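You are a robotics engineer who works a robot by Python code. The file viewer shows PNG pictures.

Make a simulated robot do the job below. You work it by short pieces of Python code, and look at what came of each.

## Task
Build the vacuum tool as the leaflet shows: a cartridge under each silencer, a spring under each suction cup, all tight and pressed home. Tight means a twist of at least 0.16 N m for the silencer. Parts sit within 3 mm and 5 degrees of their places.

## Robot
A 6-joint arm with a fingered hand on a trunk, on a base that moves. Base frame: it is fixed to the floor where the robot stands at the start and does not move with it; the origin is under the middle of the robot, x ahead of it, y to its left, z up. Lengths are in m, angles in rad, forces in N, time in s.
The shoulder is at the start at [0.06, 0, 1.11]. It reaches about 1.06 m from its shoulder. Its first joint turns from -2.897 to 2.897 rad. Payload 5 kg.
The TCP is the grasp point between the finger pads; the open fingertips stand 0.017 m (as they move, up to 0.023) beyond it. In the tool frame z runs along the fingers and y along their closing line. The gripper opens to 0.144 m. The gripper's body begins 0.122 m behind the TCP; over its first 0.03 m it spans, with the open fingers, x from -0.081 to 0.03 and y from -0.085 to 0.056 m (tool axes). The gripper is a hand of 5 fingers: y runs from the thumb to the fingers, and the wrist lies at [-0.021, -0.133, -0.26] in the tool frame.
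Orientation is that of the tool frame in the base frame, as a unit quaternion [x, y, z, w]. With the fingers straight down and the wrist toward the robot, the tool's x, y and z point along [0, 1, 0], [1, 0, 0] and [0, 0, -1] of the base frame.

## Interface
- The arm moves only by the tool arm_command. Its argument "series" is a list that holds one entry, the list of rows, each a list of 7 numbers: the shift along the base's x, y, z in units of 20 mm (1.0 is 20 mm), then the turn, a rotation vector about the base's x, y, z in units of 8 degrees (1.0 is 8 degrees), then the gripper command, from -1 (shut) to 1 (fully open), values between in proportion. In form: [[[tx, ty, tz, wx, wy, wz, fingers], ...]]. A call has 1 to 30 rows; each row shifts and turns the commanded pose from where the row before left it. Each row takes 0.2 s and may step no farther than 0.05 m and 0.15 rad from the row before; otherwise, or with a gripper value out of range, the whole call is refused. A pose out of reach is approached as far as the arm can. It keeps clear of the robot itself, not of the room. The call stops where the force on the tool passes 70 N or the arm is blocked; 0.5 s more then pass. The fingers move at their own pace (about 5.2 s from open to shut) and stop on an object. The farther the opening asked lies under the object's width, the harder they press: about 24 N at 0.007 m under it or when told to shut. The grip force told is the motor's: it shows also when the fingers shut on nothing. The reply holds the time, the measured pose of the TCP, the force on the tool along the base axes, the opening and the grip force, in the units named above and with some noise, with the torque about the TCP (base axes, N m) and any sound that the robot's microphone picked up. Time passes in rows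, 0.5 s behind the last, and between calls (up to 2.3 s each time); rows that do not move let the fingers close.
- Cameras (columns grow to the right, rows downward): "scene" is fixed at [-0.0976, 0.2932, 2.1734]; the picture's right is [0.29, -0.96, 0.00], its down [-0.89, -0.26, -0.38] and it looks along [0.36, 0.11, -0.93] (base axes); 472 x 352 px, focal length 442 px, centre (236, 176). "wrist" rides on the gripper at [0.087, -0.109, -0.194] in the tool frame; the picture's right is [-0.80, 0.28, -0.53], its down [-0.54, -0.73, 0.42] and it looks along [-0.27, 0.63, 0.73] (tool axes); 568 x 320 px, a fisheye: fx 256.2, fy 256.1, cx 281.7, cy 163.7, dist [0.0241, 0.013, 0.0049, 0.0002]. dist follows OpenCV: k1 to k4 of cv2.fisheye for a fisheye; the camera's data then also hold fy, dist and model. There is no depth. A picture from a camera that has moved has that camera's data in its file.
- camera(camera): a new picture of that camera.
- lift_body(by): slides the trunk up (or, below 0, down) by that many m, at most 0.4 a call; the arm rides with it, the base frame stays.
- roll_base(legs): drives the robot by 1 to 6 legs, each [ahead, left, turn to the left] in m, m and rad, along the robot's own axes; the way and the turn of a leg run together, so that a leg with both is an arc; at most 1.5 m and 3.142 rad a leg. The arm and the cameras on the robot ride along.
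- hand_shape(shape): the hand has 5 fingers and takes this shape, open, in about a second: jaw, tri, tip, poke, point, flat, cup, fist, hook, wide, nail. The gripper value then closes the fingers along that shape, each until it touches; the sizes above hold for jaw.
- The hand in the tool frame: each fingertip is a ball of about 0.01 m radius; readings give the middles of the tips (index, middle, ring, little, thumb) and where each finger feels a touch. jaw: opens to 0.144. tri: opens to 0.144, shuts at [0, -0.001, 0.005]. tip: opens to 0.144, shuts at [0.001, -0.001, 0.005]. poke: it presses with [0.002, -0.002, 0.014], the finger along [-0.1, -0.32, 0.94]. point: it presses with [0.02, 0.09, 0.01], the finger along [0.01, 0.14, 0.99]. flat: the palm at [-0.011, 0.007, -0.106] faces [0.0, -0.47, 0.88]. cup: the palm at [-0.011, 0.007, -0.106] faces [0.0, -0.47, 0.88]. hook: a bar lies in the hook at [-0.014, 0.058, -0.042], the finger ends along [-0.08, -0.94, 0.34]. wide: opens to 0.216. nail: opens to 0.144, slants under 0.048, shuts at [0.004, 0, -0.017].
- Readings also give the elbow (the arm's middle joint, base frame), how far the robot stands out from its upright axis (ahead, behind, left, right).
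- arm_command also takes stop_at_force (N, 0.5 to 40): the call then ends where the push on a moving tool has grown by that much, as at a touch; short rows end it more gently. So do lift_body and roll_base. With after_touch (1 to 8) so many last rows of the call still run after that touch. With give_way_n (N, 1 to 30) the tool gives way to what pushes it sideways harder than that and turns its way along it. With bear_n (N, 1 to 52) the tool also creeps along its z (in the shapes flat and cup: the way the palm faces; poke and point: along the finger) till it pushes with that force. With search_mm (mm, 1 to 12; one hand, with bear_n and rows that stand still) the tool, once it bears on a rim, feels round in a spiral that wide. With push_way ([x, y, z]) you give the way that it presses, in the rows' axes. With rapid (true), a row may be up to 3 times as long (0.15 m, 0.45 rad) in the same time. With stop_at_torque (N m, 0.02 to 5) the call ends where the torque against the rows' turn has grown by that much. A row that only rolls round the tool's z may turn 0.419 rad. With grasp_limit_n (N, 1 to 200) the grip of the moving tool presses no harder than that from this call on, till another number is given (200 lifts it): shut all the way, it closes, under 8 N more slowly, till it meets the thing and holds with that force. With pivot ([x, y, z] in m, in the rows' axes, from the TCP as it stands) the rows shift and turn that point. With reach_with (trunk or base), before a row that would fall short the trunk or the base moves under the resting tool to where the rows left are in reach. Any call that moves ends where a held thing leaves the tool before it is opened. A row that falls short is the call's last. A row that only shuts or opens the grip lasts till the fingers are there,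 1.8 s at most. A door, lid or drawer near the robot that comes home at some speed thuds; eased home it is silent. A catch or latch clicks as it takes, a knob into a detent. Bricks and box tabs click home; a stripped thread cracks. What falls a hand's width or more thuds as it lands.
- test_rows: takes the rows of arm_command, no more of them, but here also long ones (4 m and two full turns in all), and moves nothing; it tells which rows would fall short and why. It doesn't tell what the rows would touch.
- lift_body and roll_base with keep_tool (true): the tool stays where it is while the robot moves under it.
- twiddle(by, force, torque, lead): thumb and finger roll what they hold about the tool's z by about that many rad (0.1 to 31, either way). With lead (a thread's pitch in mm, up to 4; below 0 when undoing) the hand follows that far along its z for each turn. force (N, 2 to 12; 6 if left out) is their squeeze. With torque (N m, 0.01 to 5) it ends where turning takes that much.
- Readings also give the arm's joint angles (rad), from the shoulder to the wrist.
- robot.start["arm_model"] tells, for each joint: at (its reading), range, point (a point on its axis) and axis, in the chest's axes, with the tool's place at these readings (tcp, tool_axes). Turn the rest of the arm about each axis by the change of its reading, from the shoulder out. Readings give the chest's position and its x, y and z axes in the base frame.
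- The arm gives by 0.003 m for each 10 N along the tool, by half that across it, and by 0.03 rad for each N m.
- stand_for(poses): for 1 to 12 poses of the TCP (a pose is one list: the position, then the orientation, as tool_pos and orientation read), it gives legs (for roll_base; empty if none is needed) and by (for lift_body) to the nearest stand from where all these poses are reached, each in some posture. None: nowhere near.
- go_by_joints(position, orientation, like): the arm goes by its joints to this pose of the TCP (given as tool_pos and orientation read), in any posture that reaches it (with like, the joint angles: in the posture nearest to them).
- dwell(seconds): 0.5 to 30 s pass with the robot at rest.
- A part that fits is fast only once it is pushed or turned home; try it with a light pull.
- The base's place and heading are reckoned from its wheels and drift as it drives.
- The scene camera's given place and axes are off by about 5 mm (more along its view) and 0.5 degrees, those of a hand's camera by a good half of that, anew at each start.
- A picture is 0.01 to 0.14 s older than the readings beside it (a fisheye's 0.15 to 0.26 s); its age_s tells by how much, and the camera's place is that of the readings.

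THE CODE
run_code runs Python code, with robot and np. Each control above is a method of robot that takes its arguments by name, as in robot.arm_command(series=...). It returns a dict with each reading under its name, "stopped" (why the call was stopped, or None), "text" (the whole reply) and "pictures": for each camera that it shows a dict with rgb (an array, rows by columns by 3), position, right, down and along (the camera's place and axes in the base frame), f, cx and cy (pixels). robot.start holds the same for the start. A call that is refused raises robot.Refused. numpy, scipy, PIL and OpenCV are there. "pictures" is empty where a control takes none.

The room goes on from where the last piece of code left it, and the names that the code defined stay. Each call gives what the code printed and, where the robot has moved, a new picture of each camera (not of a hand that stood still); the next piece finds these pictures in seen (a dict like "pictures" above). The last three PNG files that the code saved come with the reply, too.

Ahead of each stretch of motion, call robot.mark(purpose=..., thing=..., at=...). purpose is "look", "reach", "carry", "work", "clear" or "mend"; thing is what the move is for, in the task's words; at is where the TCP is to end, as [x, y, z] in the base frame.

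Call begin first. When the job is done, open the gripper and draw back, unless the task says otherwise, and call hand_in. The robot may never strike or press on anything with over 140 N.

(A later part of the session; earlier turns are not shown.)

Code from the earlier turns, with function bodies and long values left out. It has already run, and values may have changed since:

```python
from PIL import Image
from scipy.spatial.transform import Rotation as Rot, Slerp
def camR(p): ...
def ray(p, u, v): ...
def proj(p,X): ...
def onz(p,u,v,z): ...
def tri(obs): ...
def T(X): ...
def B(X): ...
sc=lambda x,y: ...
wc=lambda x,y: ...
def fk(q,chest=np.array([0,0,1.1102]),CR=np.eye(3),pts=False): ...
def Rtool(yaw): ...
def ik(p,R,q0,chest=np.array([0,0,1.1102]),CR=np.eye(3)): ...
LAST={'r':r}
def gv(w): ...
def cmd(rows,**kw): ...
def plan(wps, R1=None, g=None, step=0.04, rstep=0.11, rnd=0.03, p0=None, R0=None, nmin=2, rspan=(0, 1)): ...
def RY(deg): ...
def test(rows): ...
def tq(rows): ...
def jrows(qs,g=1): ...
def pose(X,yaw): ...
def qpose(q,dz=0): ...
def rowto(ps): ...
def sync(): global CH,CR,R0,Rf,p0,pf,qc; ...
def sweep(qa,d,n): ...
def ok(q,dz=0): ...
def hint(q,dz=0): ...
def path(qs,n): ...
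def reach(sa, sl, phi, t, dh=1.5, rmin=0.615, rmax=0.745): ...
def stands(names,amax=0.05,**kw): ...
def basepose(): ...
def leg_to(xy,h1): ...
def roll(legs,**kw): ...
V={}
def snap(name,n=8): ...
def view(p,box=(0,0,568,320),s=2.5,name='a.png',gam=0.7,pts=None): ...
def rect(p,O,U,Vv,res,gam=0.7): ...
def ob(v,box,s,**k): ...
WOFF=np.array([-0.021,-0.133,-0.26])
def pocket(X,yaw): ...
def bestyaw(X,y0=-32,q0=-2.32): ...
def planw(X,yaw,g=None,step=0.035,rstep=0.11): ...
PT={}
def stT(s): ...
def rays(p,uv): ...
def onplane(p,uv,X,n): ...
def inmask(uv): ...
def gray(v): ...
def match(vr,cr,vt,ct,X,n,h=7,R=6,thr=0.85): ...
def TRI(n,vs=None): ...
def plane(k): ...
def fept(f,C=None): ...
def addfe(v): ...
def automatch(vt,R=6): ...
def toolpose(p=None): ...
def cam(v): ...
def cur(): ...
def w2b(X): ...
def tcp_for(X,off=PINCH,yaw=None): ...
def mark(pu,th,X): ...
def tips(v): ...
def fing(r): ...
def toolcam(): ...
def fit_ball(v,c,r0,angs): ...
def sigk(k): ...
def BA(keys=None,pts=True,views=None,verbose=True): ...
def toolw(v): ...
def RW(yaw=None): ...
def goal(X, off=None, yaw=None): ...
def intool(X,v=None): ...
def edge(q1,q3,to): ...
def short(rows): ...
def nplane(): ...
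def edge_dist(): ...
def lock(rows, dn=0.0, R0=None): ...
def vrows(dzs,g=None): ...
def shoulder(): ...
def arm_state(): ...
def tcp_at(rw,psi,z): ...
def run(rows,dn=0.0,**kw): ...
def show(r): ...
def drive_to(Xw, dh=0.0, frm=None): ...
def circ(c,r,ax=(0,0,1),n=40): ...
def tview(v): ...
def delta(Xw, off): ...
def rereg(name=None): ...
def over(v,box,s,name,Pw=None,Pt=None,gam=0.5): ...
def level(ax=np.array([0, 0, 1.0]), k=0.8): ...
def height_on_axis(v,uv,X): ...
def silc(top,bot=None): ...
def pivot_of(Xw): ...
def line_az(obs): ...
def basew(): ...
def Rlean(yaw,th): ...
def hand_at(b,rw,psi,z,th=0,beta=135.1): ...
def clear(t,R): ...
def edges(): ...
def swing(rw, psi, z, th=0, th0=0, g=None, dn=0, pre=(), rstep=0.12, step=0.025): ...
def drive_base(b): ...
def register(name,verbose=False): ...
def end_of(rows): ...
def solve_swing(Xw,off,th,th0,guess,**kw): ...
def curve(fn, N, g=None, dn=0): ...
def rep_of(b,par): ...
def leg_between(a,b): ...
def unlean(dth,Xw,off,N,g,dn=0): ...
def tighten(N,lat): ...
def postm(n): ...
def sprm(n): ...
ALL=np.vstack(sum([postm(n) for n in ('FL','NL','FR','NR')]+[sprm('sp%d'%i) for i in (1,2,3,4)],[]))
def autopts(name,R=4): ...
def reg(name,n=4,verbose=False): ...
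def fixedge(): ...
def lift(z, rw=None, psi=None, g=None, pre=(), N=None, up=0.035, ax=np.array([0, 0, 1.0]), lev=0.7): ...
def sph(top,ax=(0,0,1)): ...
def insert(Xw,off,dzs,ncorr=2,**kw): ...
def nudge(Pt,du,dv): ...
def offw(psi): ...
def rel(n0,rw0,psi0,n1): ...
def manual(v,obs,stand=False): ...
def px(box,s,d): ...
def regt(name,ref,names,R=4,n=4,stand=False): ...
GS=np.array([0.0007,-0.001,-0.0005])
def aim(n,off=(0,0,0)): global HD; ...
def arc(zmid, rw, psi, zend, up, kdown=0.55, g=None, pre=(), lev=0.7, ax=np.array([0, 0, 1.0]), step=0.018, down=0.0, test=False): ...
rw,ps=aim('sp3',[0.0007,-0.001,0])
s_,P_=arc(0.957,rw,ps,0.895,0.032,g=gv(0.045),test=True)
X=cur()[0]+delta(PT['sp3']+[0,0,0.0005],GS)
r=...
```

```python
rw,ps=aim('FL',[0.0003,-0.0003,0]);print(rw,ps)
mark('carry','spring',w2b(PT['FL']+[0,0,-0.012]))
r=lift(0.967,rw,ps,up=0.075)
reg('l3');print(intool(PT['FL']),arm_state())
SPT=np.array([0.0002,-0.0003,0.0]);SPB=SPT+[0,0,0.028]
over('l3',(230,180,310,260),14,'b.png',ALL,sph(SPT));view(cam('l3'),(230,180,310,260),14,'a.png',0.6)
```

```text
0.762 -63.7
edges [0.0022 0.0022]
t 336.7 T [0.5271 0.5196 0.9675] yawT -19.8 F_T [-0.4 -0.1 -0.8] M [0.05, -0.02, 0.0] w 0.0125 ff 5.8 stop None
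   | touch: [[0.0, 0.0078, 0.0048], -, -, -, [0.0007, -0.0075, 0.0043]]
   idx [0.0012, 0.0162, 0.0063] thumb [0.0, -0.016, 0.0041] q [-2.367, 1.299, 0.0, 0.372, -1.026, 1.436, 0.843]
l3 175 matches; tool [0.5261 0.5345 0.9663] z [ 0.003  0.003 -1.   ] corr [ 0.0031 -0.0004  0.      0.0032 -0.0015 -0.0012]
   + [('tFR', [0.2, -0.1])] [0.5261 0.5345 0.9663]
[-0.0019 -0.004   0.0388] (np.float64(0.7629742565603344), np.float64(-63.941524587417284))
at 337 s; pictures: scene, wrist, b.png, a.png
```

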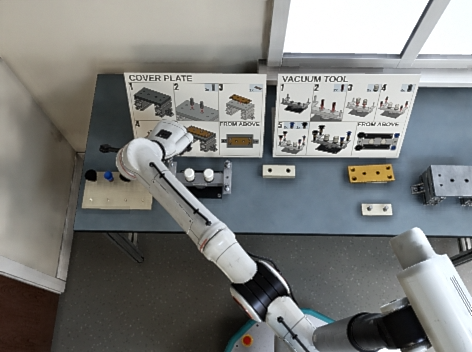

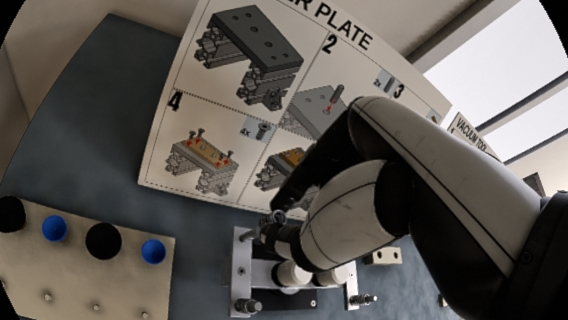

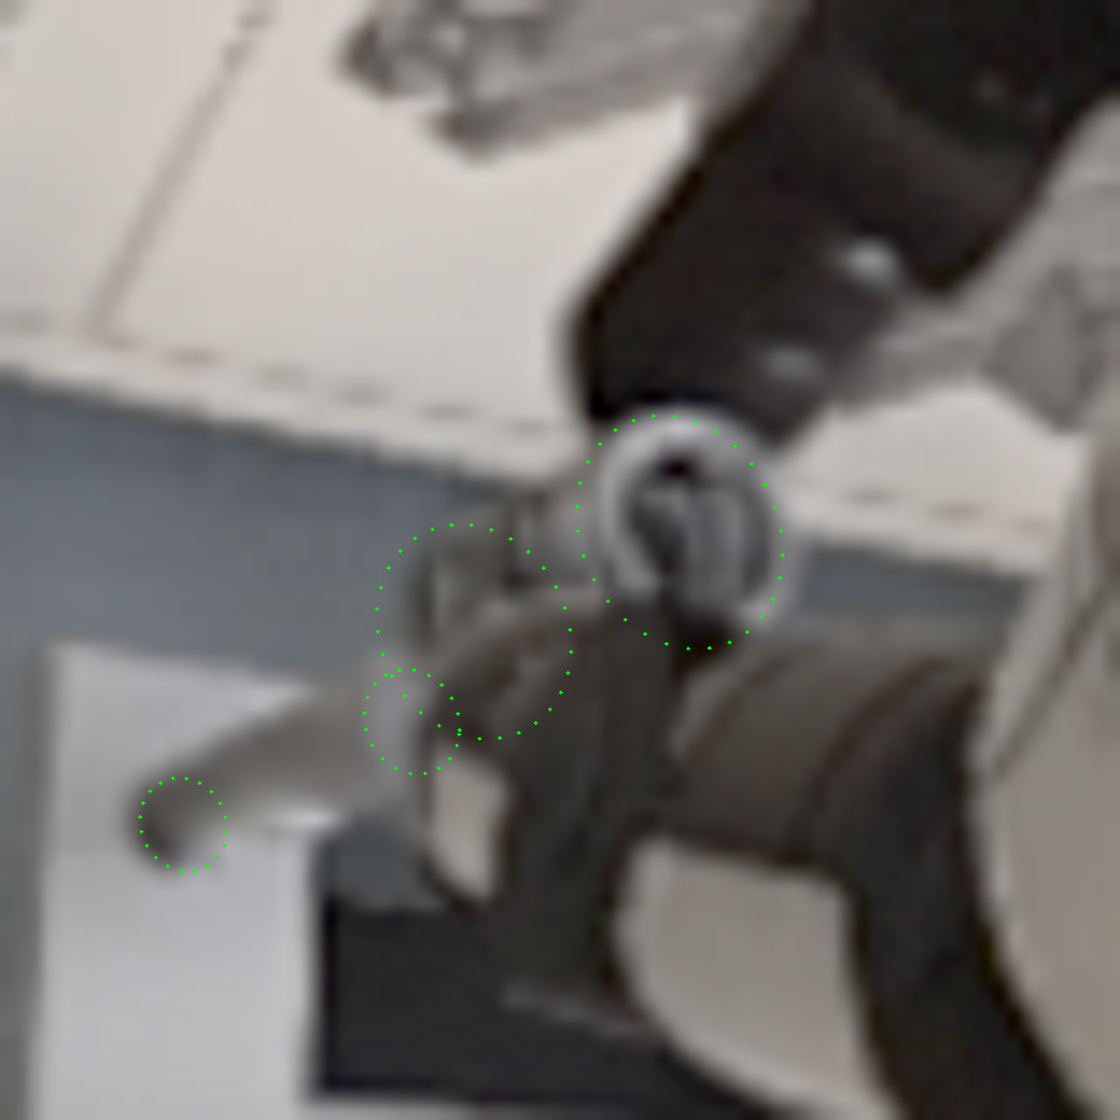

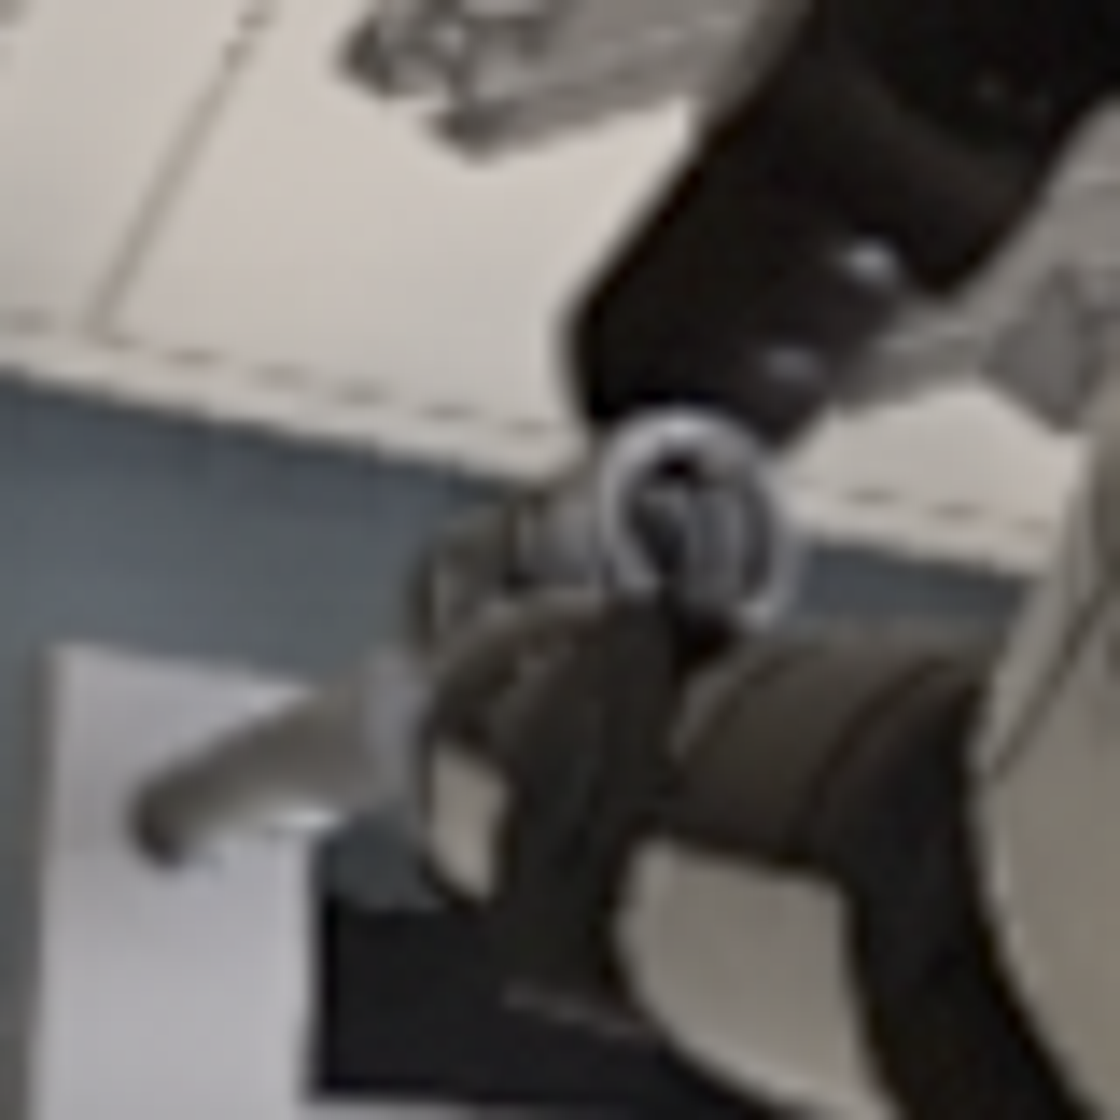

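```python
SPT[2]-=0.0005;SPB[2]-=0.0005
SPB=nudge(SPB,1.5,-0.2);SPT=nudge(SPT,0.8,-0.2);print(SPT,SPB)
X=cur()[0]+delta(PT['FL']+[0,0,0.0035],SPB)
r=run(plan([X],None,None,step=0.01),fixedge());reg('l4');e=intool(PT['FL'])-SPB;print(e)
over('l4',(230,180,310,260),14,'a.png',ALL,sph(SPT,SPB-SPT))
if np.hypot(*e[:2])<0.002:
    r=insert(PT['FL'],SPB,[.001,.001,.002,.002,.003,.004]+[.005]*5+[.004,e[2]-0.002],stop_at_force=2.5)
    reg('l5');print(intool(PT['FL'])-SPB)
    over('l5',(230,180,310,260),14,'b.png',ALL,sph(SPT,SPB-SPT))
```

```text
[-0.0005  0.0003 -0.0005] [-0.0012  0.0008  0.0275]
edges [0.0028 0.0002]
t 337.8 T [0.5212 0.5194 0.9585] yawT -16.3 F_T [ 0.  -0.3 -0.1] M [0.0, -0.02, -0.03] w 0.0125 ff 6.0 stop None
   | touch: [[0.0004, 0.0078, 0.0051], -, -, -, [0.0012, -0.0071, 0.004]]
   idx [0.0012, 0.0162, 0.0063] thumb [0.0, -0.016, 0.0041] q [-2.365, 1.19, 0.0, 0.59, -0.983, 1.279, 0.913]
l4 164 matches; tool [0.5191 0.5335 0.9582] z [-0.     0.001 -1.   ] corr [ 0.0014 -0.0002 -0.0008 -0.0002  0.0014 -0.001 ]
   + [('tFR', [-0.0, -0.1])] [0.5191 0.5335 0.9582]
[0.0026 0.0017 0.0032]
at 338 s; pictures: scene, wrist, a.png
```

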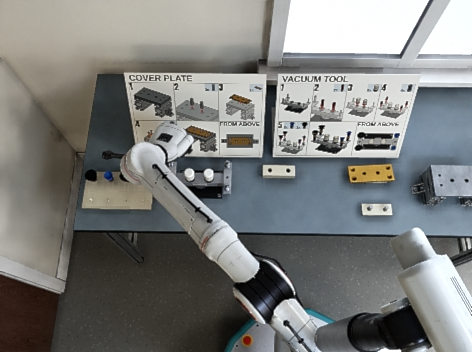

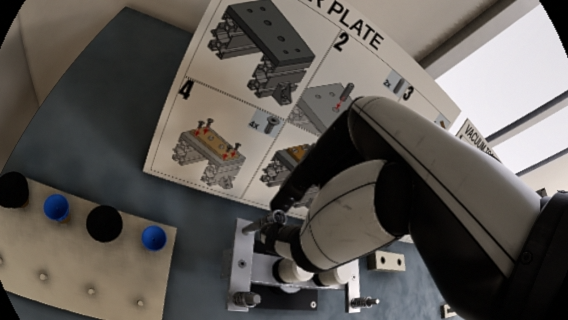

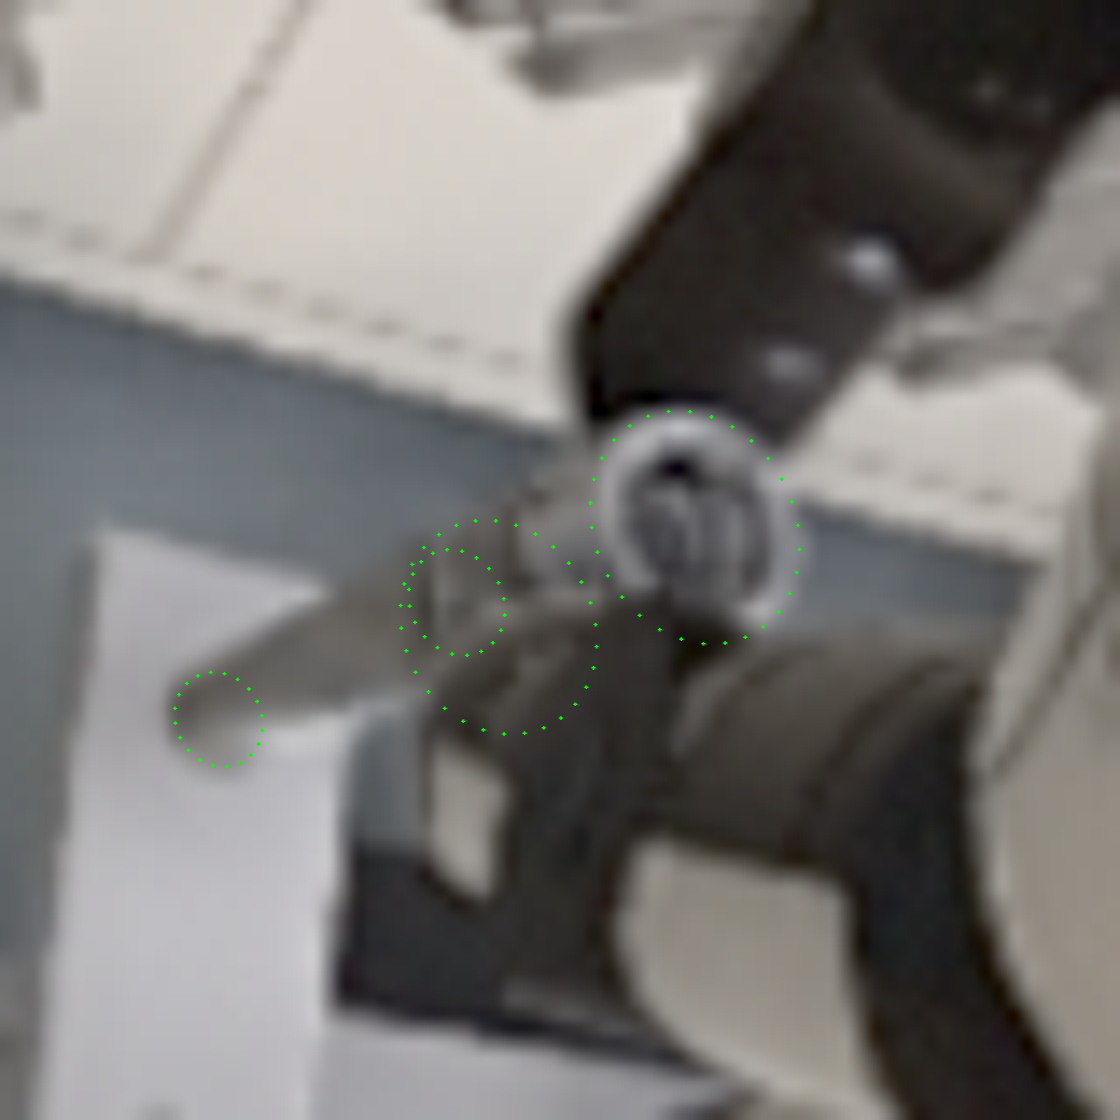

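```python
d=delta(PT['FL'],SPB)*0.85;d[2]=-0.0005
r=run(plan([cur()[0]+d],None,None,step=0.01),fixedge());reg('l5');e=intool(PT['FL'])-SPB;print(e)
over('l5',(230,180,310,260),14,'a.png',ALL,sph(SPT,SPB-SPT))
if np.hypot(*e[:2])<0.0015:
    r=insert(PT['FL'],SPB,[.0007,.001,.002,.002,.0033,.004]+[.005]*5+[.002+e[2]],stop_at_force=2.5)
    reg('l6');print(intool(PT['FL'])-SPB)
    over('l6',(230,180,310,260),14,'b.png',ALL,sph(SPT,SPB-SPT))
```

```text
edges [0.0014 0.0019]
t 338.6 T [0.5231 0.5215 0.9597] yawT -16.3 F_T [-0.7  0.3 -0.1] M [-0.01, -0.01, -0.01] w 0.0125 ff 6.6 stop None
   | touch: [[0.0007, 0.0085, 0.0049], -, -, -, [0.0016, -0.0066, 0.0044]]
   idx [0.0012, 0.0162, 0.0063] thumb [0.0, -0.016, 0.0041] q [-2.365, 1.216, 0.0, 0.541, -0.984, 1.302, 0.892]
l5 157 matches; tool [0.5209 0.5353 0.9582] z [-0.001  0.002 -1.   ] corr [ 0.002  -0.0019  0.0001 -0.0017  0.0001 -0.0015]
   + [('tFR', [0.1, -0.1])] [0.5209 0.5353 0.9582]
[0.0004 0.0005 0.0032]
t 341.5 T [0.5229 0.5221 0.9173] yawT -16.3 F_T [ 0.5 -1.  -0.1] M [-0.03, 0.03, 0.03] w 0.0115 ff 6.0 stop None
   | touch: [[0.0, 0.0087, 0.0045], -, -, -, [0.0008, -0.0075, 0.0038]]
   idx [0.0012, 0.0162, 0.0063] thumb [-0.0009, -0.016, 0.0038] q [-2.365, 1.264, 0.0, 0.562, -0.983, 1.236, 0.958]
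l6 165 matches; tool [0.5211 0.5357 0.9151] z [-0.002  0.001 -1.   ] corr [ 0.0015 -0.0012 -0.0007 -0.0021  0.004  -0.0001]
   + [('tFR', [0.1, -0.1])] [0.5211 0.5357 0.9151]
[ 0.      0.0003 -0.0399]
at 342 s; pictures: scene, wrist, a.png, b.png
```

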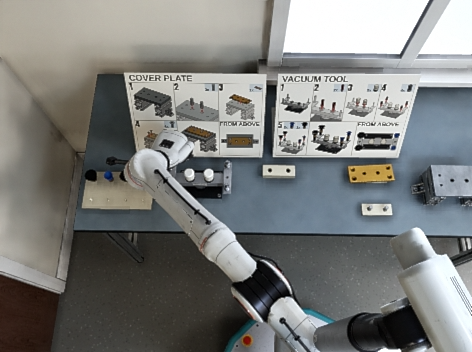

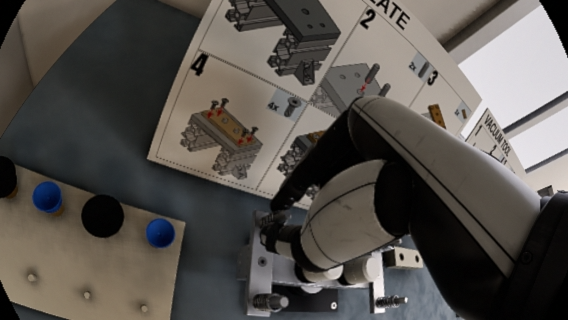

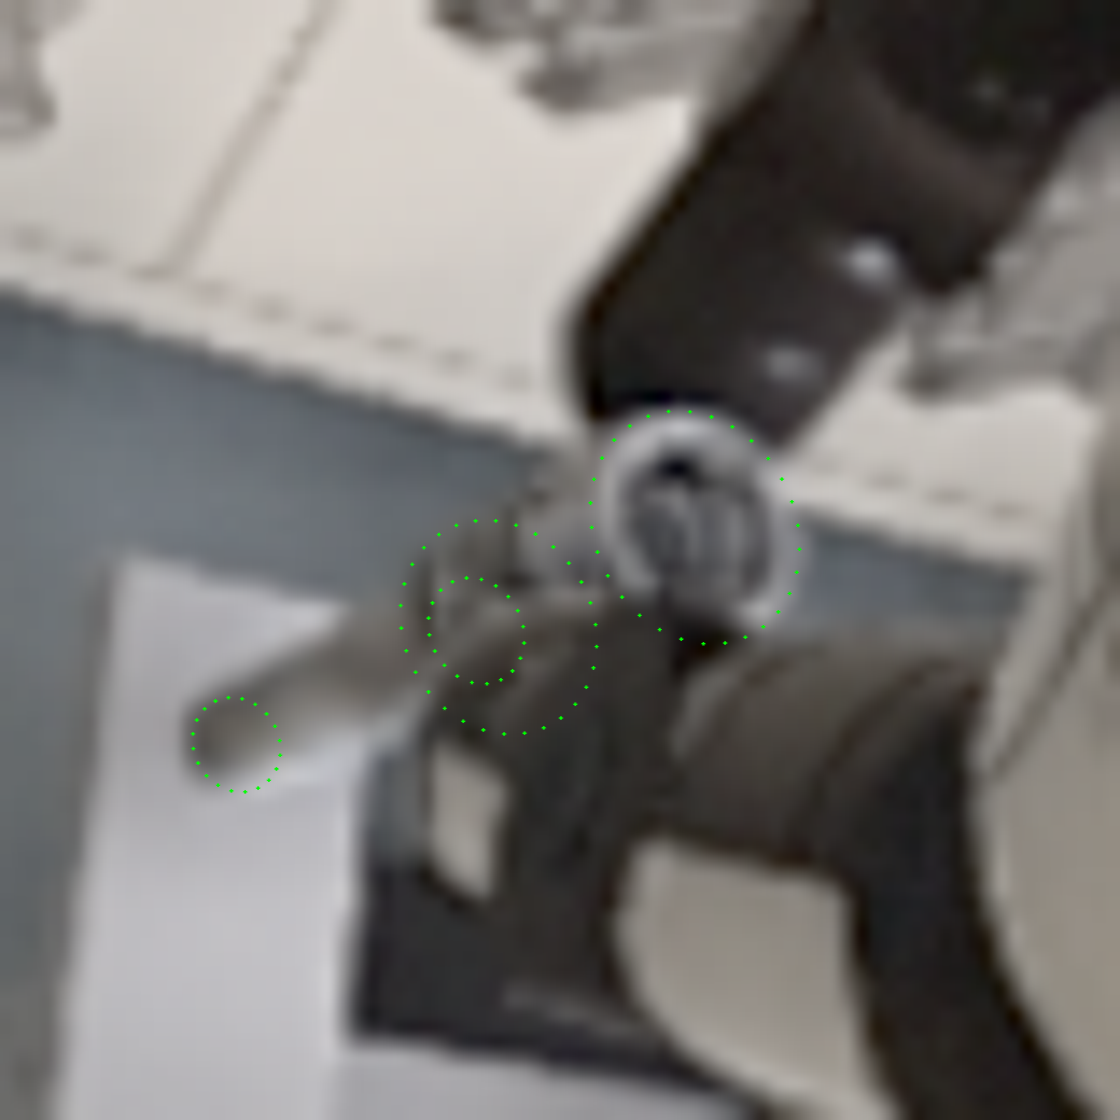

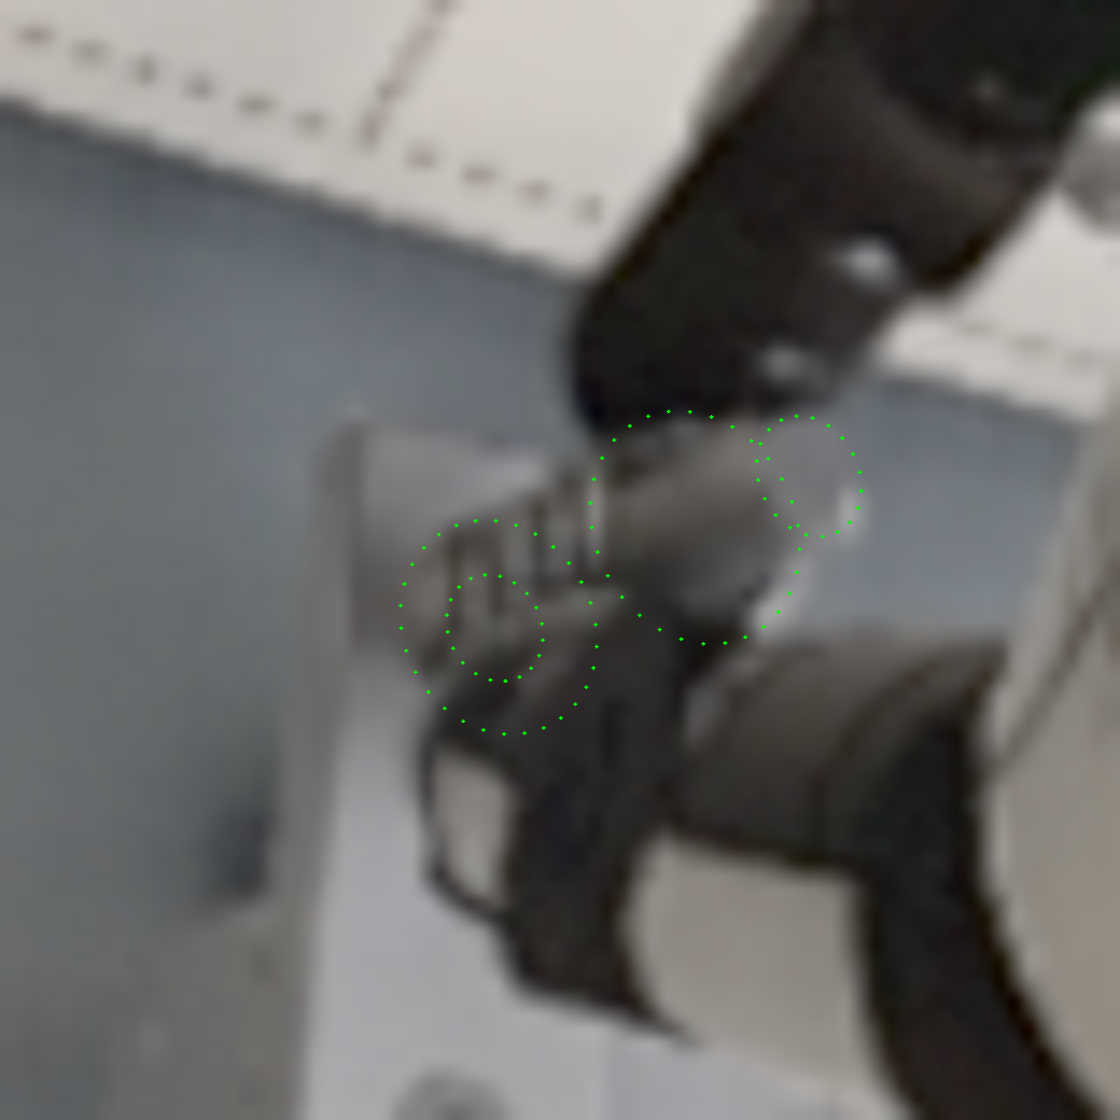

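```python
def crop(v,n,h=24,s=10,pts=None,gam=0.55,dz=-0.018):
    u=proj(cam(v),PT[n]+[0,0,dz]);x,y=int(u[0]),int(u[1]);return view(cam(v),(x-h,y-h,x+h,y+h),s,None,gam,pts)
A=[crop('k3','K1'),crop('l2','K1'),crop('i7','K1')];Bq=[crop('k3','B1'),crop('j3','B2'),crop('i7','B1')]
Image.fromarray(np.vstack([np.hstack(A),np.hstack(Bq)])).save('a.png')
```

```text
at 342 s; pictures: a.png
```

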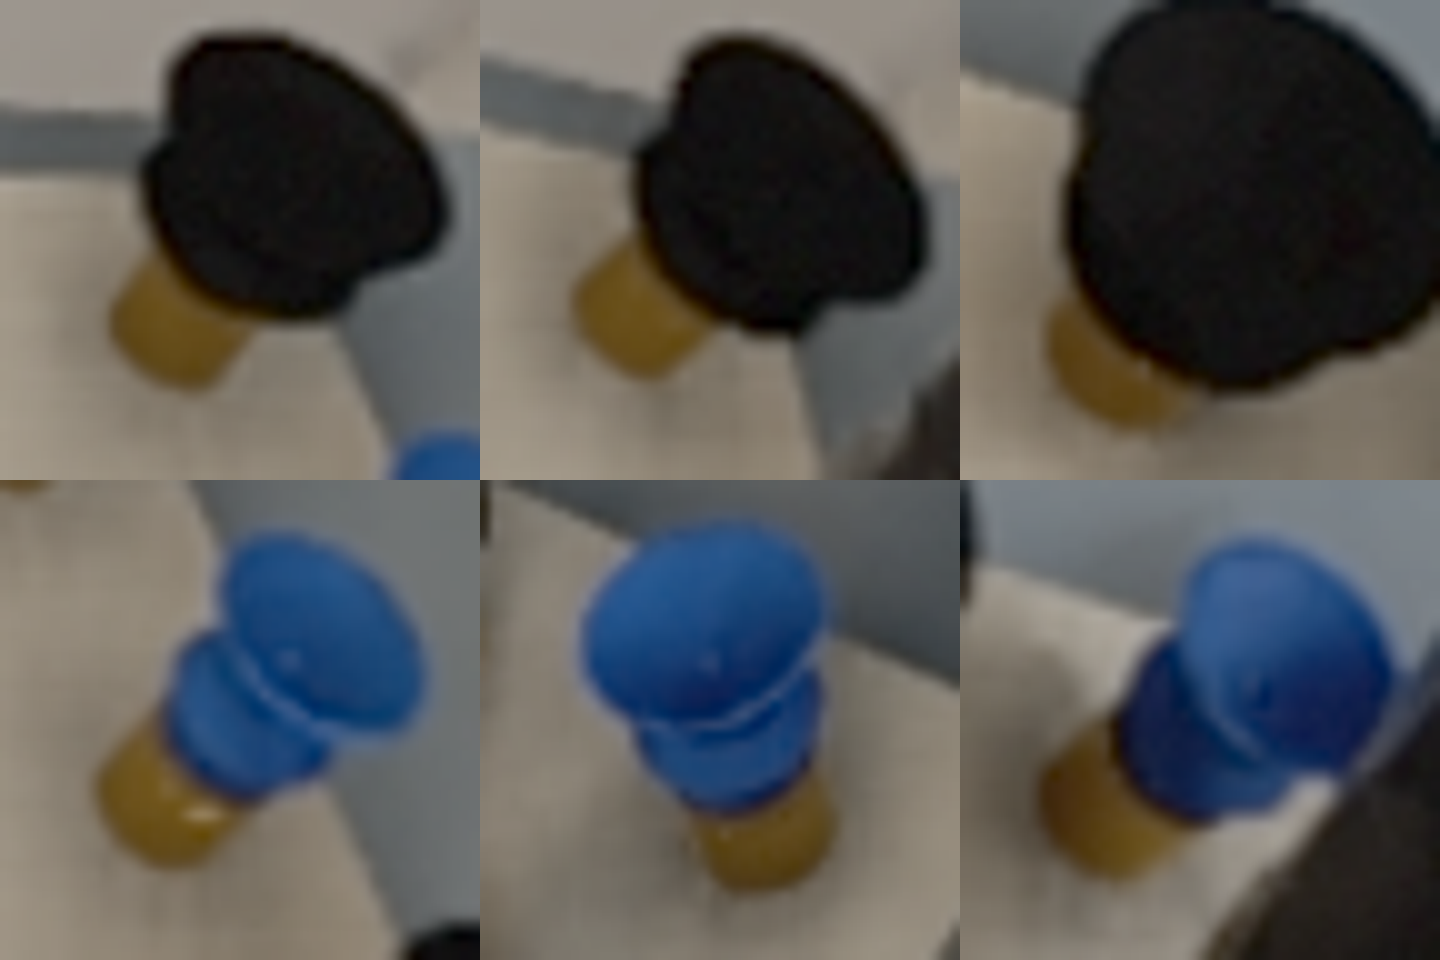

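```python
PROF={'K':[(0,.008),(.019,.0125),(.025,.0155),(.0385,.019)],'B':[(0,.008),(.019,.0095),(.025,.011),(.0385,.0135)]}
def cupm(n,X=None,ax=(0,0,1.)):
    X=np.r_[PT[n][:2],0.8247] if X is None else X;ax=np.array(ax)/np.linalg.norm(ax);return [circ(X+ax*z,rr,ax,n=30) for z,rr in PROF[n[0]]]
f=lambda v,n:crop(v,n,pts=np.vstack(cupm(n)))
Image.fromarray(np.vstack([np.hstack([f('k3','K1'),f('l2','K1'),f('i7','K1')]),np.hstack([f('k3','B1'),f('j3','B2'),f('i7','B1')])])).save('a.png')
best=None
for v in ['c1','c2','c7','d1','d4','c10']:
    print(v,proj(cam(v),np.array([0.62,0.13,0.85])))
u=proj(cam('d4'),np.array([0.62,0.13,0.85]));view(cam('d4'),(0,0,568,320),2.5,'b.png',0.7)
```

```text
c1 [300.0446 173.1679]
c2 [320.4921 153.4928]
c7 [320.0353 156.1121]
d1 [268.9057 192.6389]
d4 [306.3638 164.7826]
c10 [305.8911 211.6029]
at 342 s; pictures: a.png, b.png
```

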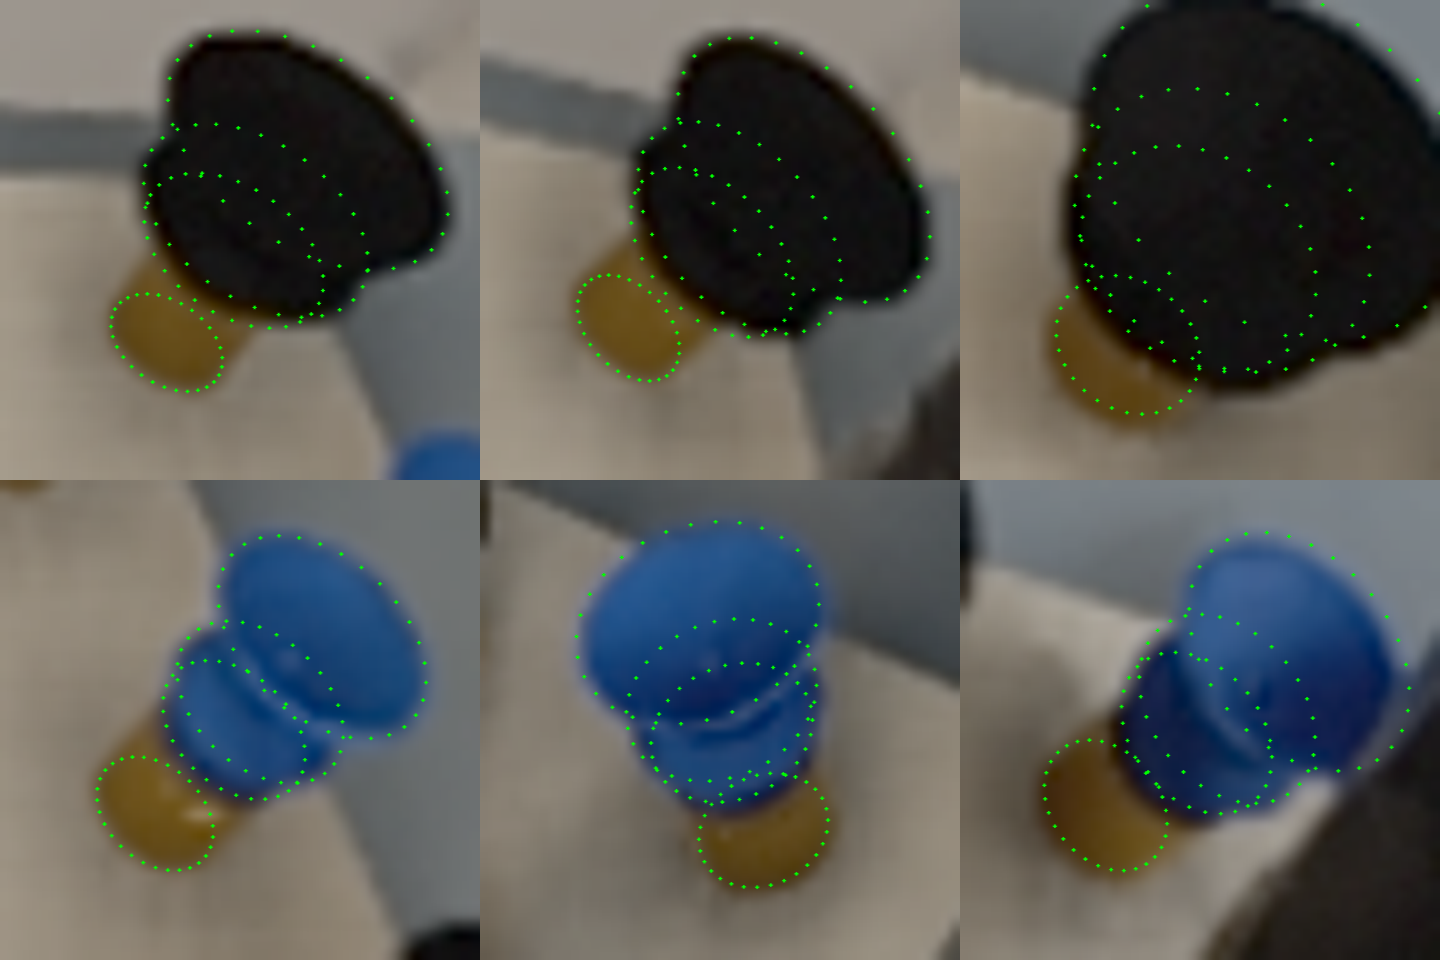

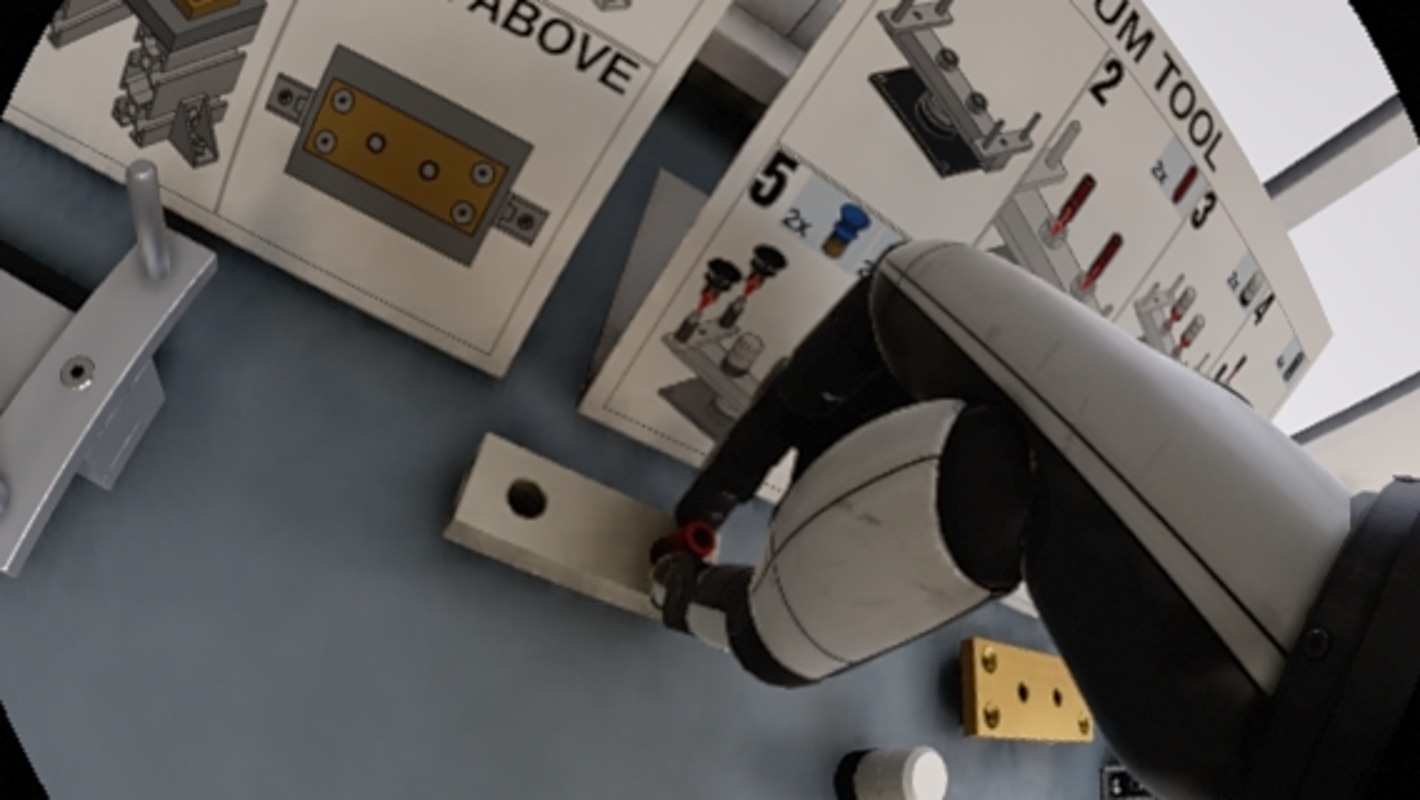

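```python
for v in V:
    try: print(v,proj(cam(v),np.array([0.625,0.085,0.86])).round(0),np.linalg.norm(cam(v)['position']-[0.625,0.085,0.86]).round(3),end=' | ')
    except Exception as e: pass
Image.fromarray(np.vstack([np.hstack([view(V[k],(0,0,568,320),1.3,None) for k in row]) for row in (('s1','s3'),('f2','f4'),('t1','t2'))])).save('a.png')
```

```text
w0 [388.  78.] 1.081 | t1 [252.  61.] 0.652 | t2 [119. 181.] 0.395 | c1 [327. 170.] 0.387 | S [311. 144.] 1.496 | c2 [348. 152.] 0.357 | c3 [348. 152.] 0.357 | c4 [347. 152.] 0.361 | c5 [331. 162.] 0.382 | c6 [332. 161.] 0.382 | c7 [348. 154.] 0.36 | c8 [348. 150.] 0.357 | c9 [344. 152.] 0.362 | c10 [329. 217.] 0.461 | p1 [401. 235.] 0.63 | p2 [420. 228.] 0.605 | p3 [430. 222.] 0.592 | p4 [420. 225.] 0.603 | p5 [425. 228.] 0.6 | d1 [298. 200.] 0.384 | d2 [340. 174.] 0.323 | d3 [340. 175.] 0.324 | d4 [340. 174.] 0.322 | e1 [387. 225.] 0.58 | e2 [404. 218.] 0.557 | e3 [416. 214.] 0.545 | e4 [406. 218.] 0.557 | e5 [410. 219.] 0.553 | s1 [209. 120.] 0.377 | s2 [248.  73.] 0.309 | s3 [249.  73.] 0.309 | s4 [385. 179.] 0.639 | s5 [386. 148.] 0.61 | s6 [394. 152.] 0.607 | s7 [393. 151.] 0.607 | s8 [394. 150.] 0.608 | s9 [395. 150.] 0.606 | s10 [379. 125.] 0.605 | s11 [428. 292.] 0.683 | f1 [ -9. 100.] 0.431 | f2 [-235.  267.] 0.547 | f3 [292. -13.] 0.534 | f4 [304. -39.] 0.517 | f5 [304. -39.] 0.517 | f6 [-260. -273.] 0.534 | g1 [290. 341.] 0.561 | g2 [307. 362.] 0.546 | g3 [312. 361.] 0.543 | g4 [391. 171.] 0.559 | g5 [393. 170.] 0.557 | g6 [383. 144.] 0.554 | h1 [434. 165.] 0.921 | h2 [450. 131.] 0.891 | h3 [450. 131.] 0.892 | h4 [459. 240.] 0.956 | h5 [366. 228.] 0.513 | h6 [380. 241.] 0.509 | h7 [400. 236.] 0.484 | h8 [359. 205.] 0.494 | i1 [441. 200.] 0.88 | i2 [464. 182.] 0.854 | i3 [464. 182.] 0.854 | i4 [459. 185.]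 0.861 | i5 [460. 184.] 0.858 | i6 [471. 184.] 0.852 | i7 [471. 183.] 0.849 | j1 [370. 195.] 0.557 | j2 [376. 189.] 0.547 | j3 [391. 179.] 0.524 | k1 [420. 451.] 0.693 | k2 [456. 452.] 0.666 | k3 [476. 453.] 0.655 | k4 [428. 287.] 0.665 | k5 [429. 289.] 0.664 | k6 [446. 286.] 0.647 | l1 [420. 548.] 0.67 | l2 [445. 555.] 0.658 | l3 [412. 219.] 0.665 | l4 [418. 226.] 0.661 | l5 [418. 227.] 0.662 | l6 [433. 222.] 0.644 |
at 342 s; pictures: a.png
```

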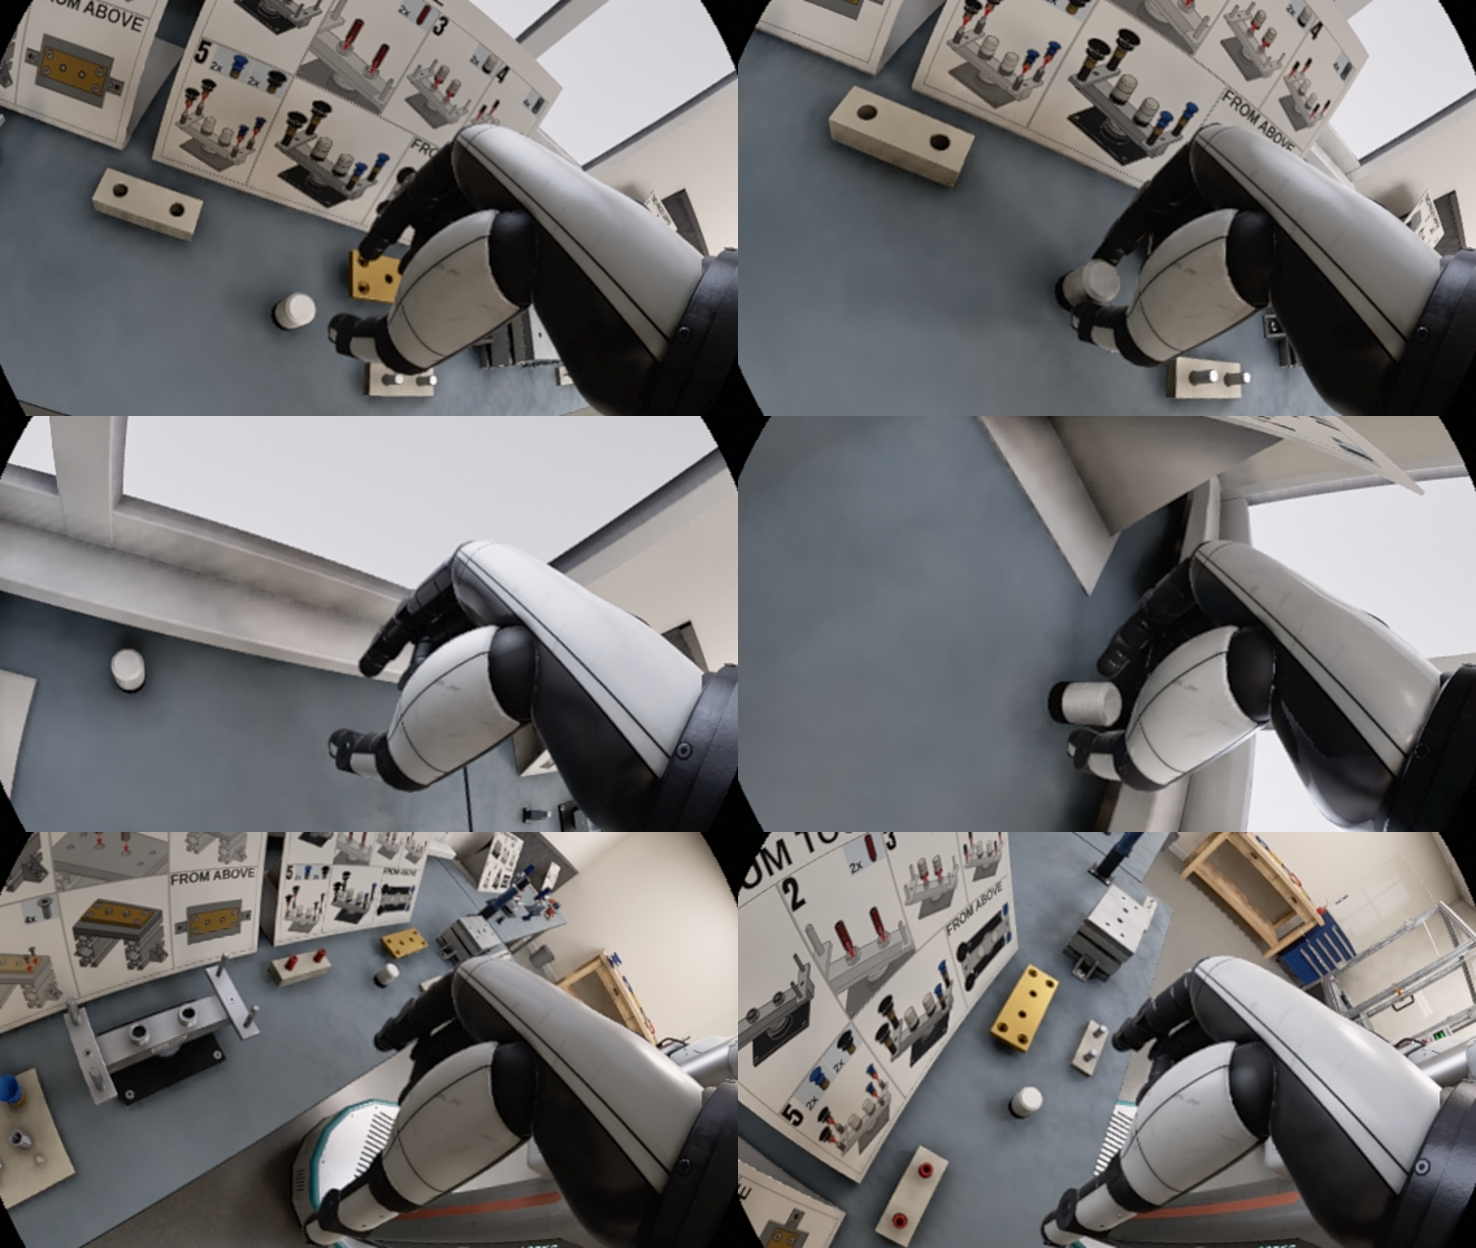

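```python
view(V['s3'],(230,10,380,140),9,'a.png',0.6);
for k in ['B2','K2','B1','K1','FL','NL']: print(k,aim(k))
```

```text
B2 (np.float64(0.753), -16.4)
K2 (np.float64(0.792), 1.0)
B1 (np.float64(0.845), 19.4)
K1 (np.float64(0.918), 42.1)
FL (np.float64(0.757), -61.3)
NL (np.float64(0.661), -32.6)
at 342 s; pictures: a.png
```

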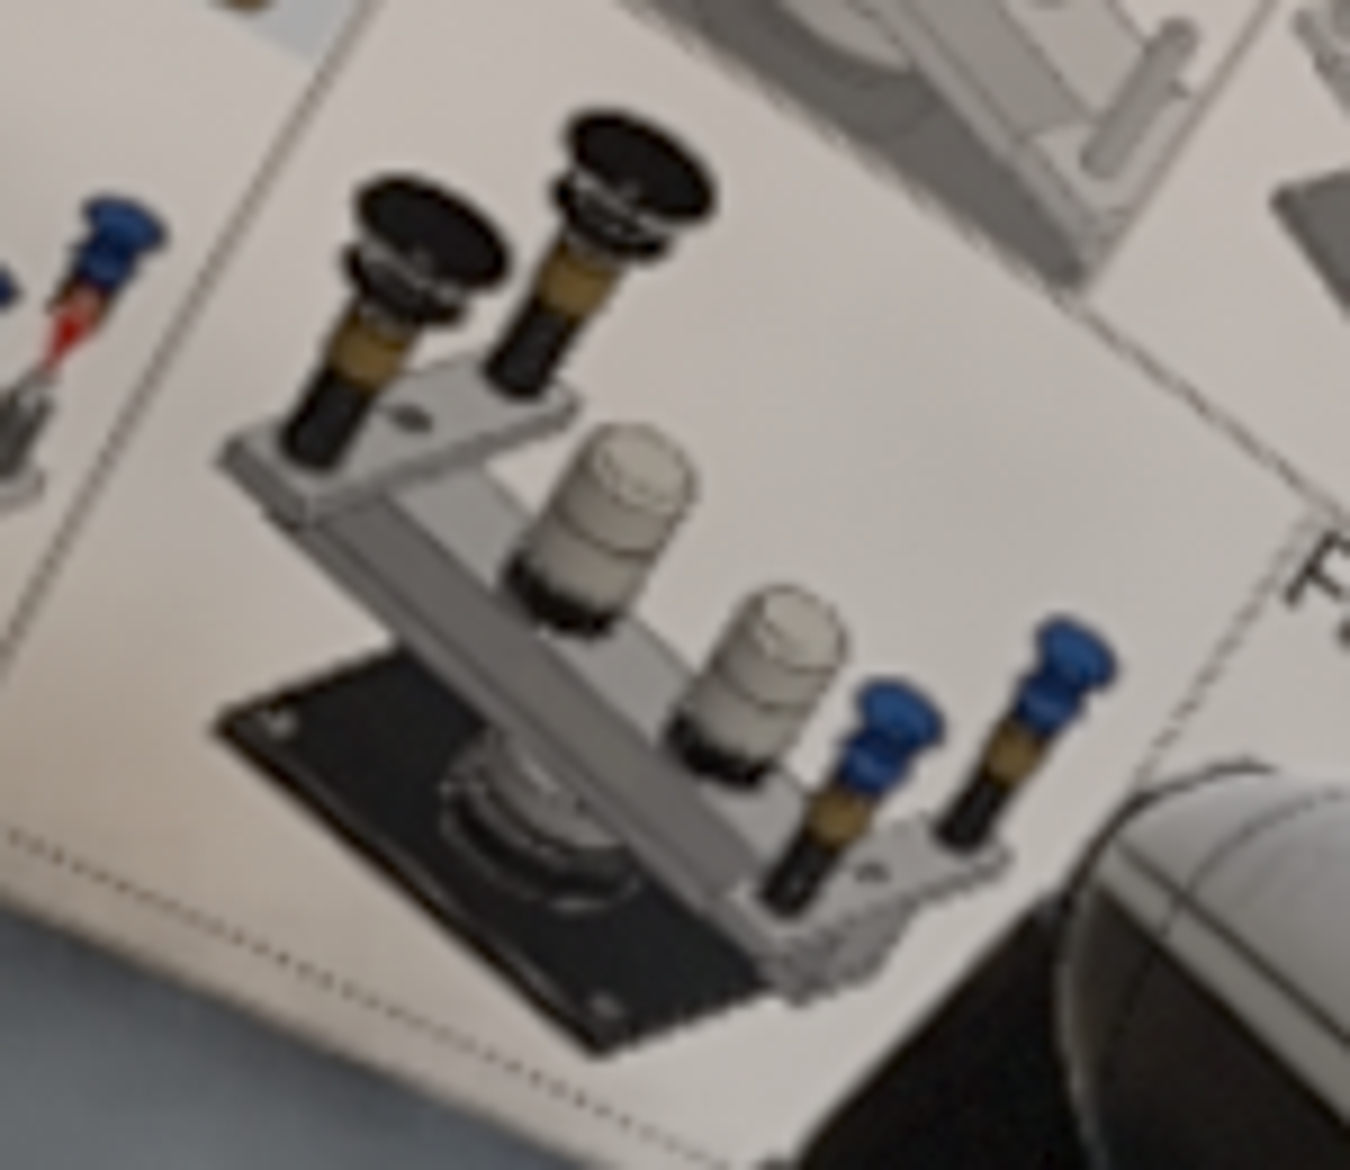

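```python
mark('clear','spring',cur()[0])
r=cmd(vrows([0],gv(0.045)),grasp_limit_n=20);fing(r)
rw,ps=aim('B2',[0.0005,-0.0005,0]);print(rw,ps)
mark('reach','suction cup',w2b(PT['B2']+[0,0,-0.004]))
r=arc(0.957,rw-0.001,ps,0.905,0.032,kdown=0.75,down=0.02)
reg('m1');print(intool(PT['B2']))
over('m1',(0,0,568,320),2.5,'a.png',[x for n in ['FL','NL'] for x in postm(n)],None,gam=0.6)
over('m1',(215,195,295,275),14,'b.png',cupm('B2'),None,gam=0.6)
```

```text
t 343.3 T [0.523  0.5223 0.9172] yawT -16.3 F_T [0.8 0.3 0. ] M [-0.02, 0.0, 0.01] w 0.0443 ff 0.1 stop None
   | mean force: [0.14, -0.18, 0.13]
   idx [0.0006, 0.0331, 0.006] thumb [0.0, -0.0342, 0.0038] mid [-0.0112, -0.0065, -0.0686] ring [-0.0357, -0.0093, -0.079]
0.753 -16.7
edges [0.0014 0.0019]
t 346.4 T [0.4942 0.6156 0.9053] yawT 27.3 F_T [0.4 0.2 0.3] M [0.04, 0.0, -0.04] w 0.0443 ff 0.0 stop None
   q [-2.365, 1.248, 0.0, 0.618, -0.48, 0.771, 0.255]
   idx [0.0006, 0.0331, 0.006] thumb [0.0, -0.0342, 0.0038] mid [-0.0126, -0.0063, -0.0669] ring [-0.0357, -0.0093, -0.079]
m1 3 matches; tool [0.4915 0.6304 0.9026] z [-0.001  0.002 -1.   ] corr [-0.0002 -0.     -0.0017 -0.0001  0.004   0.0003]
   + [('tNR', [0.0, 0.0]), ('tNL', [-0.3, -0.4])] [0.4916 0.6303 0.9024]
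[-0.0003  0.0016  0.0393]
at 346 s; pictures: scene, wrist, a.png, b.png
```

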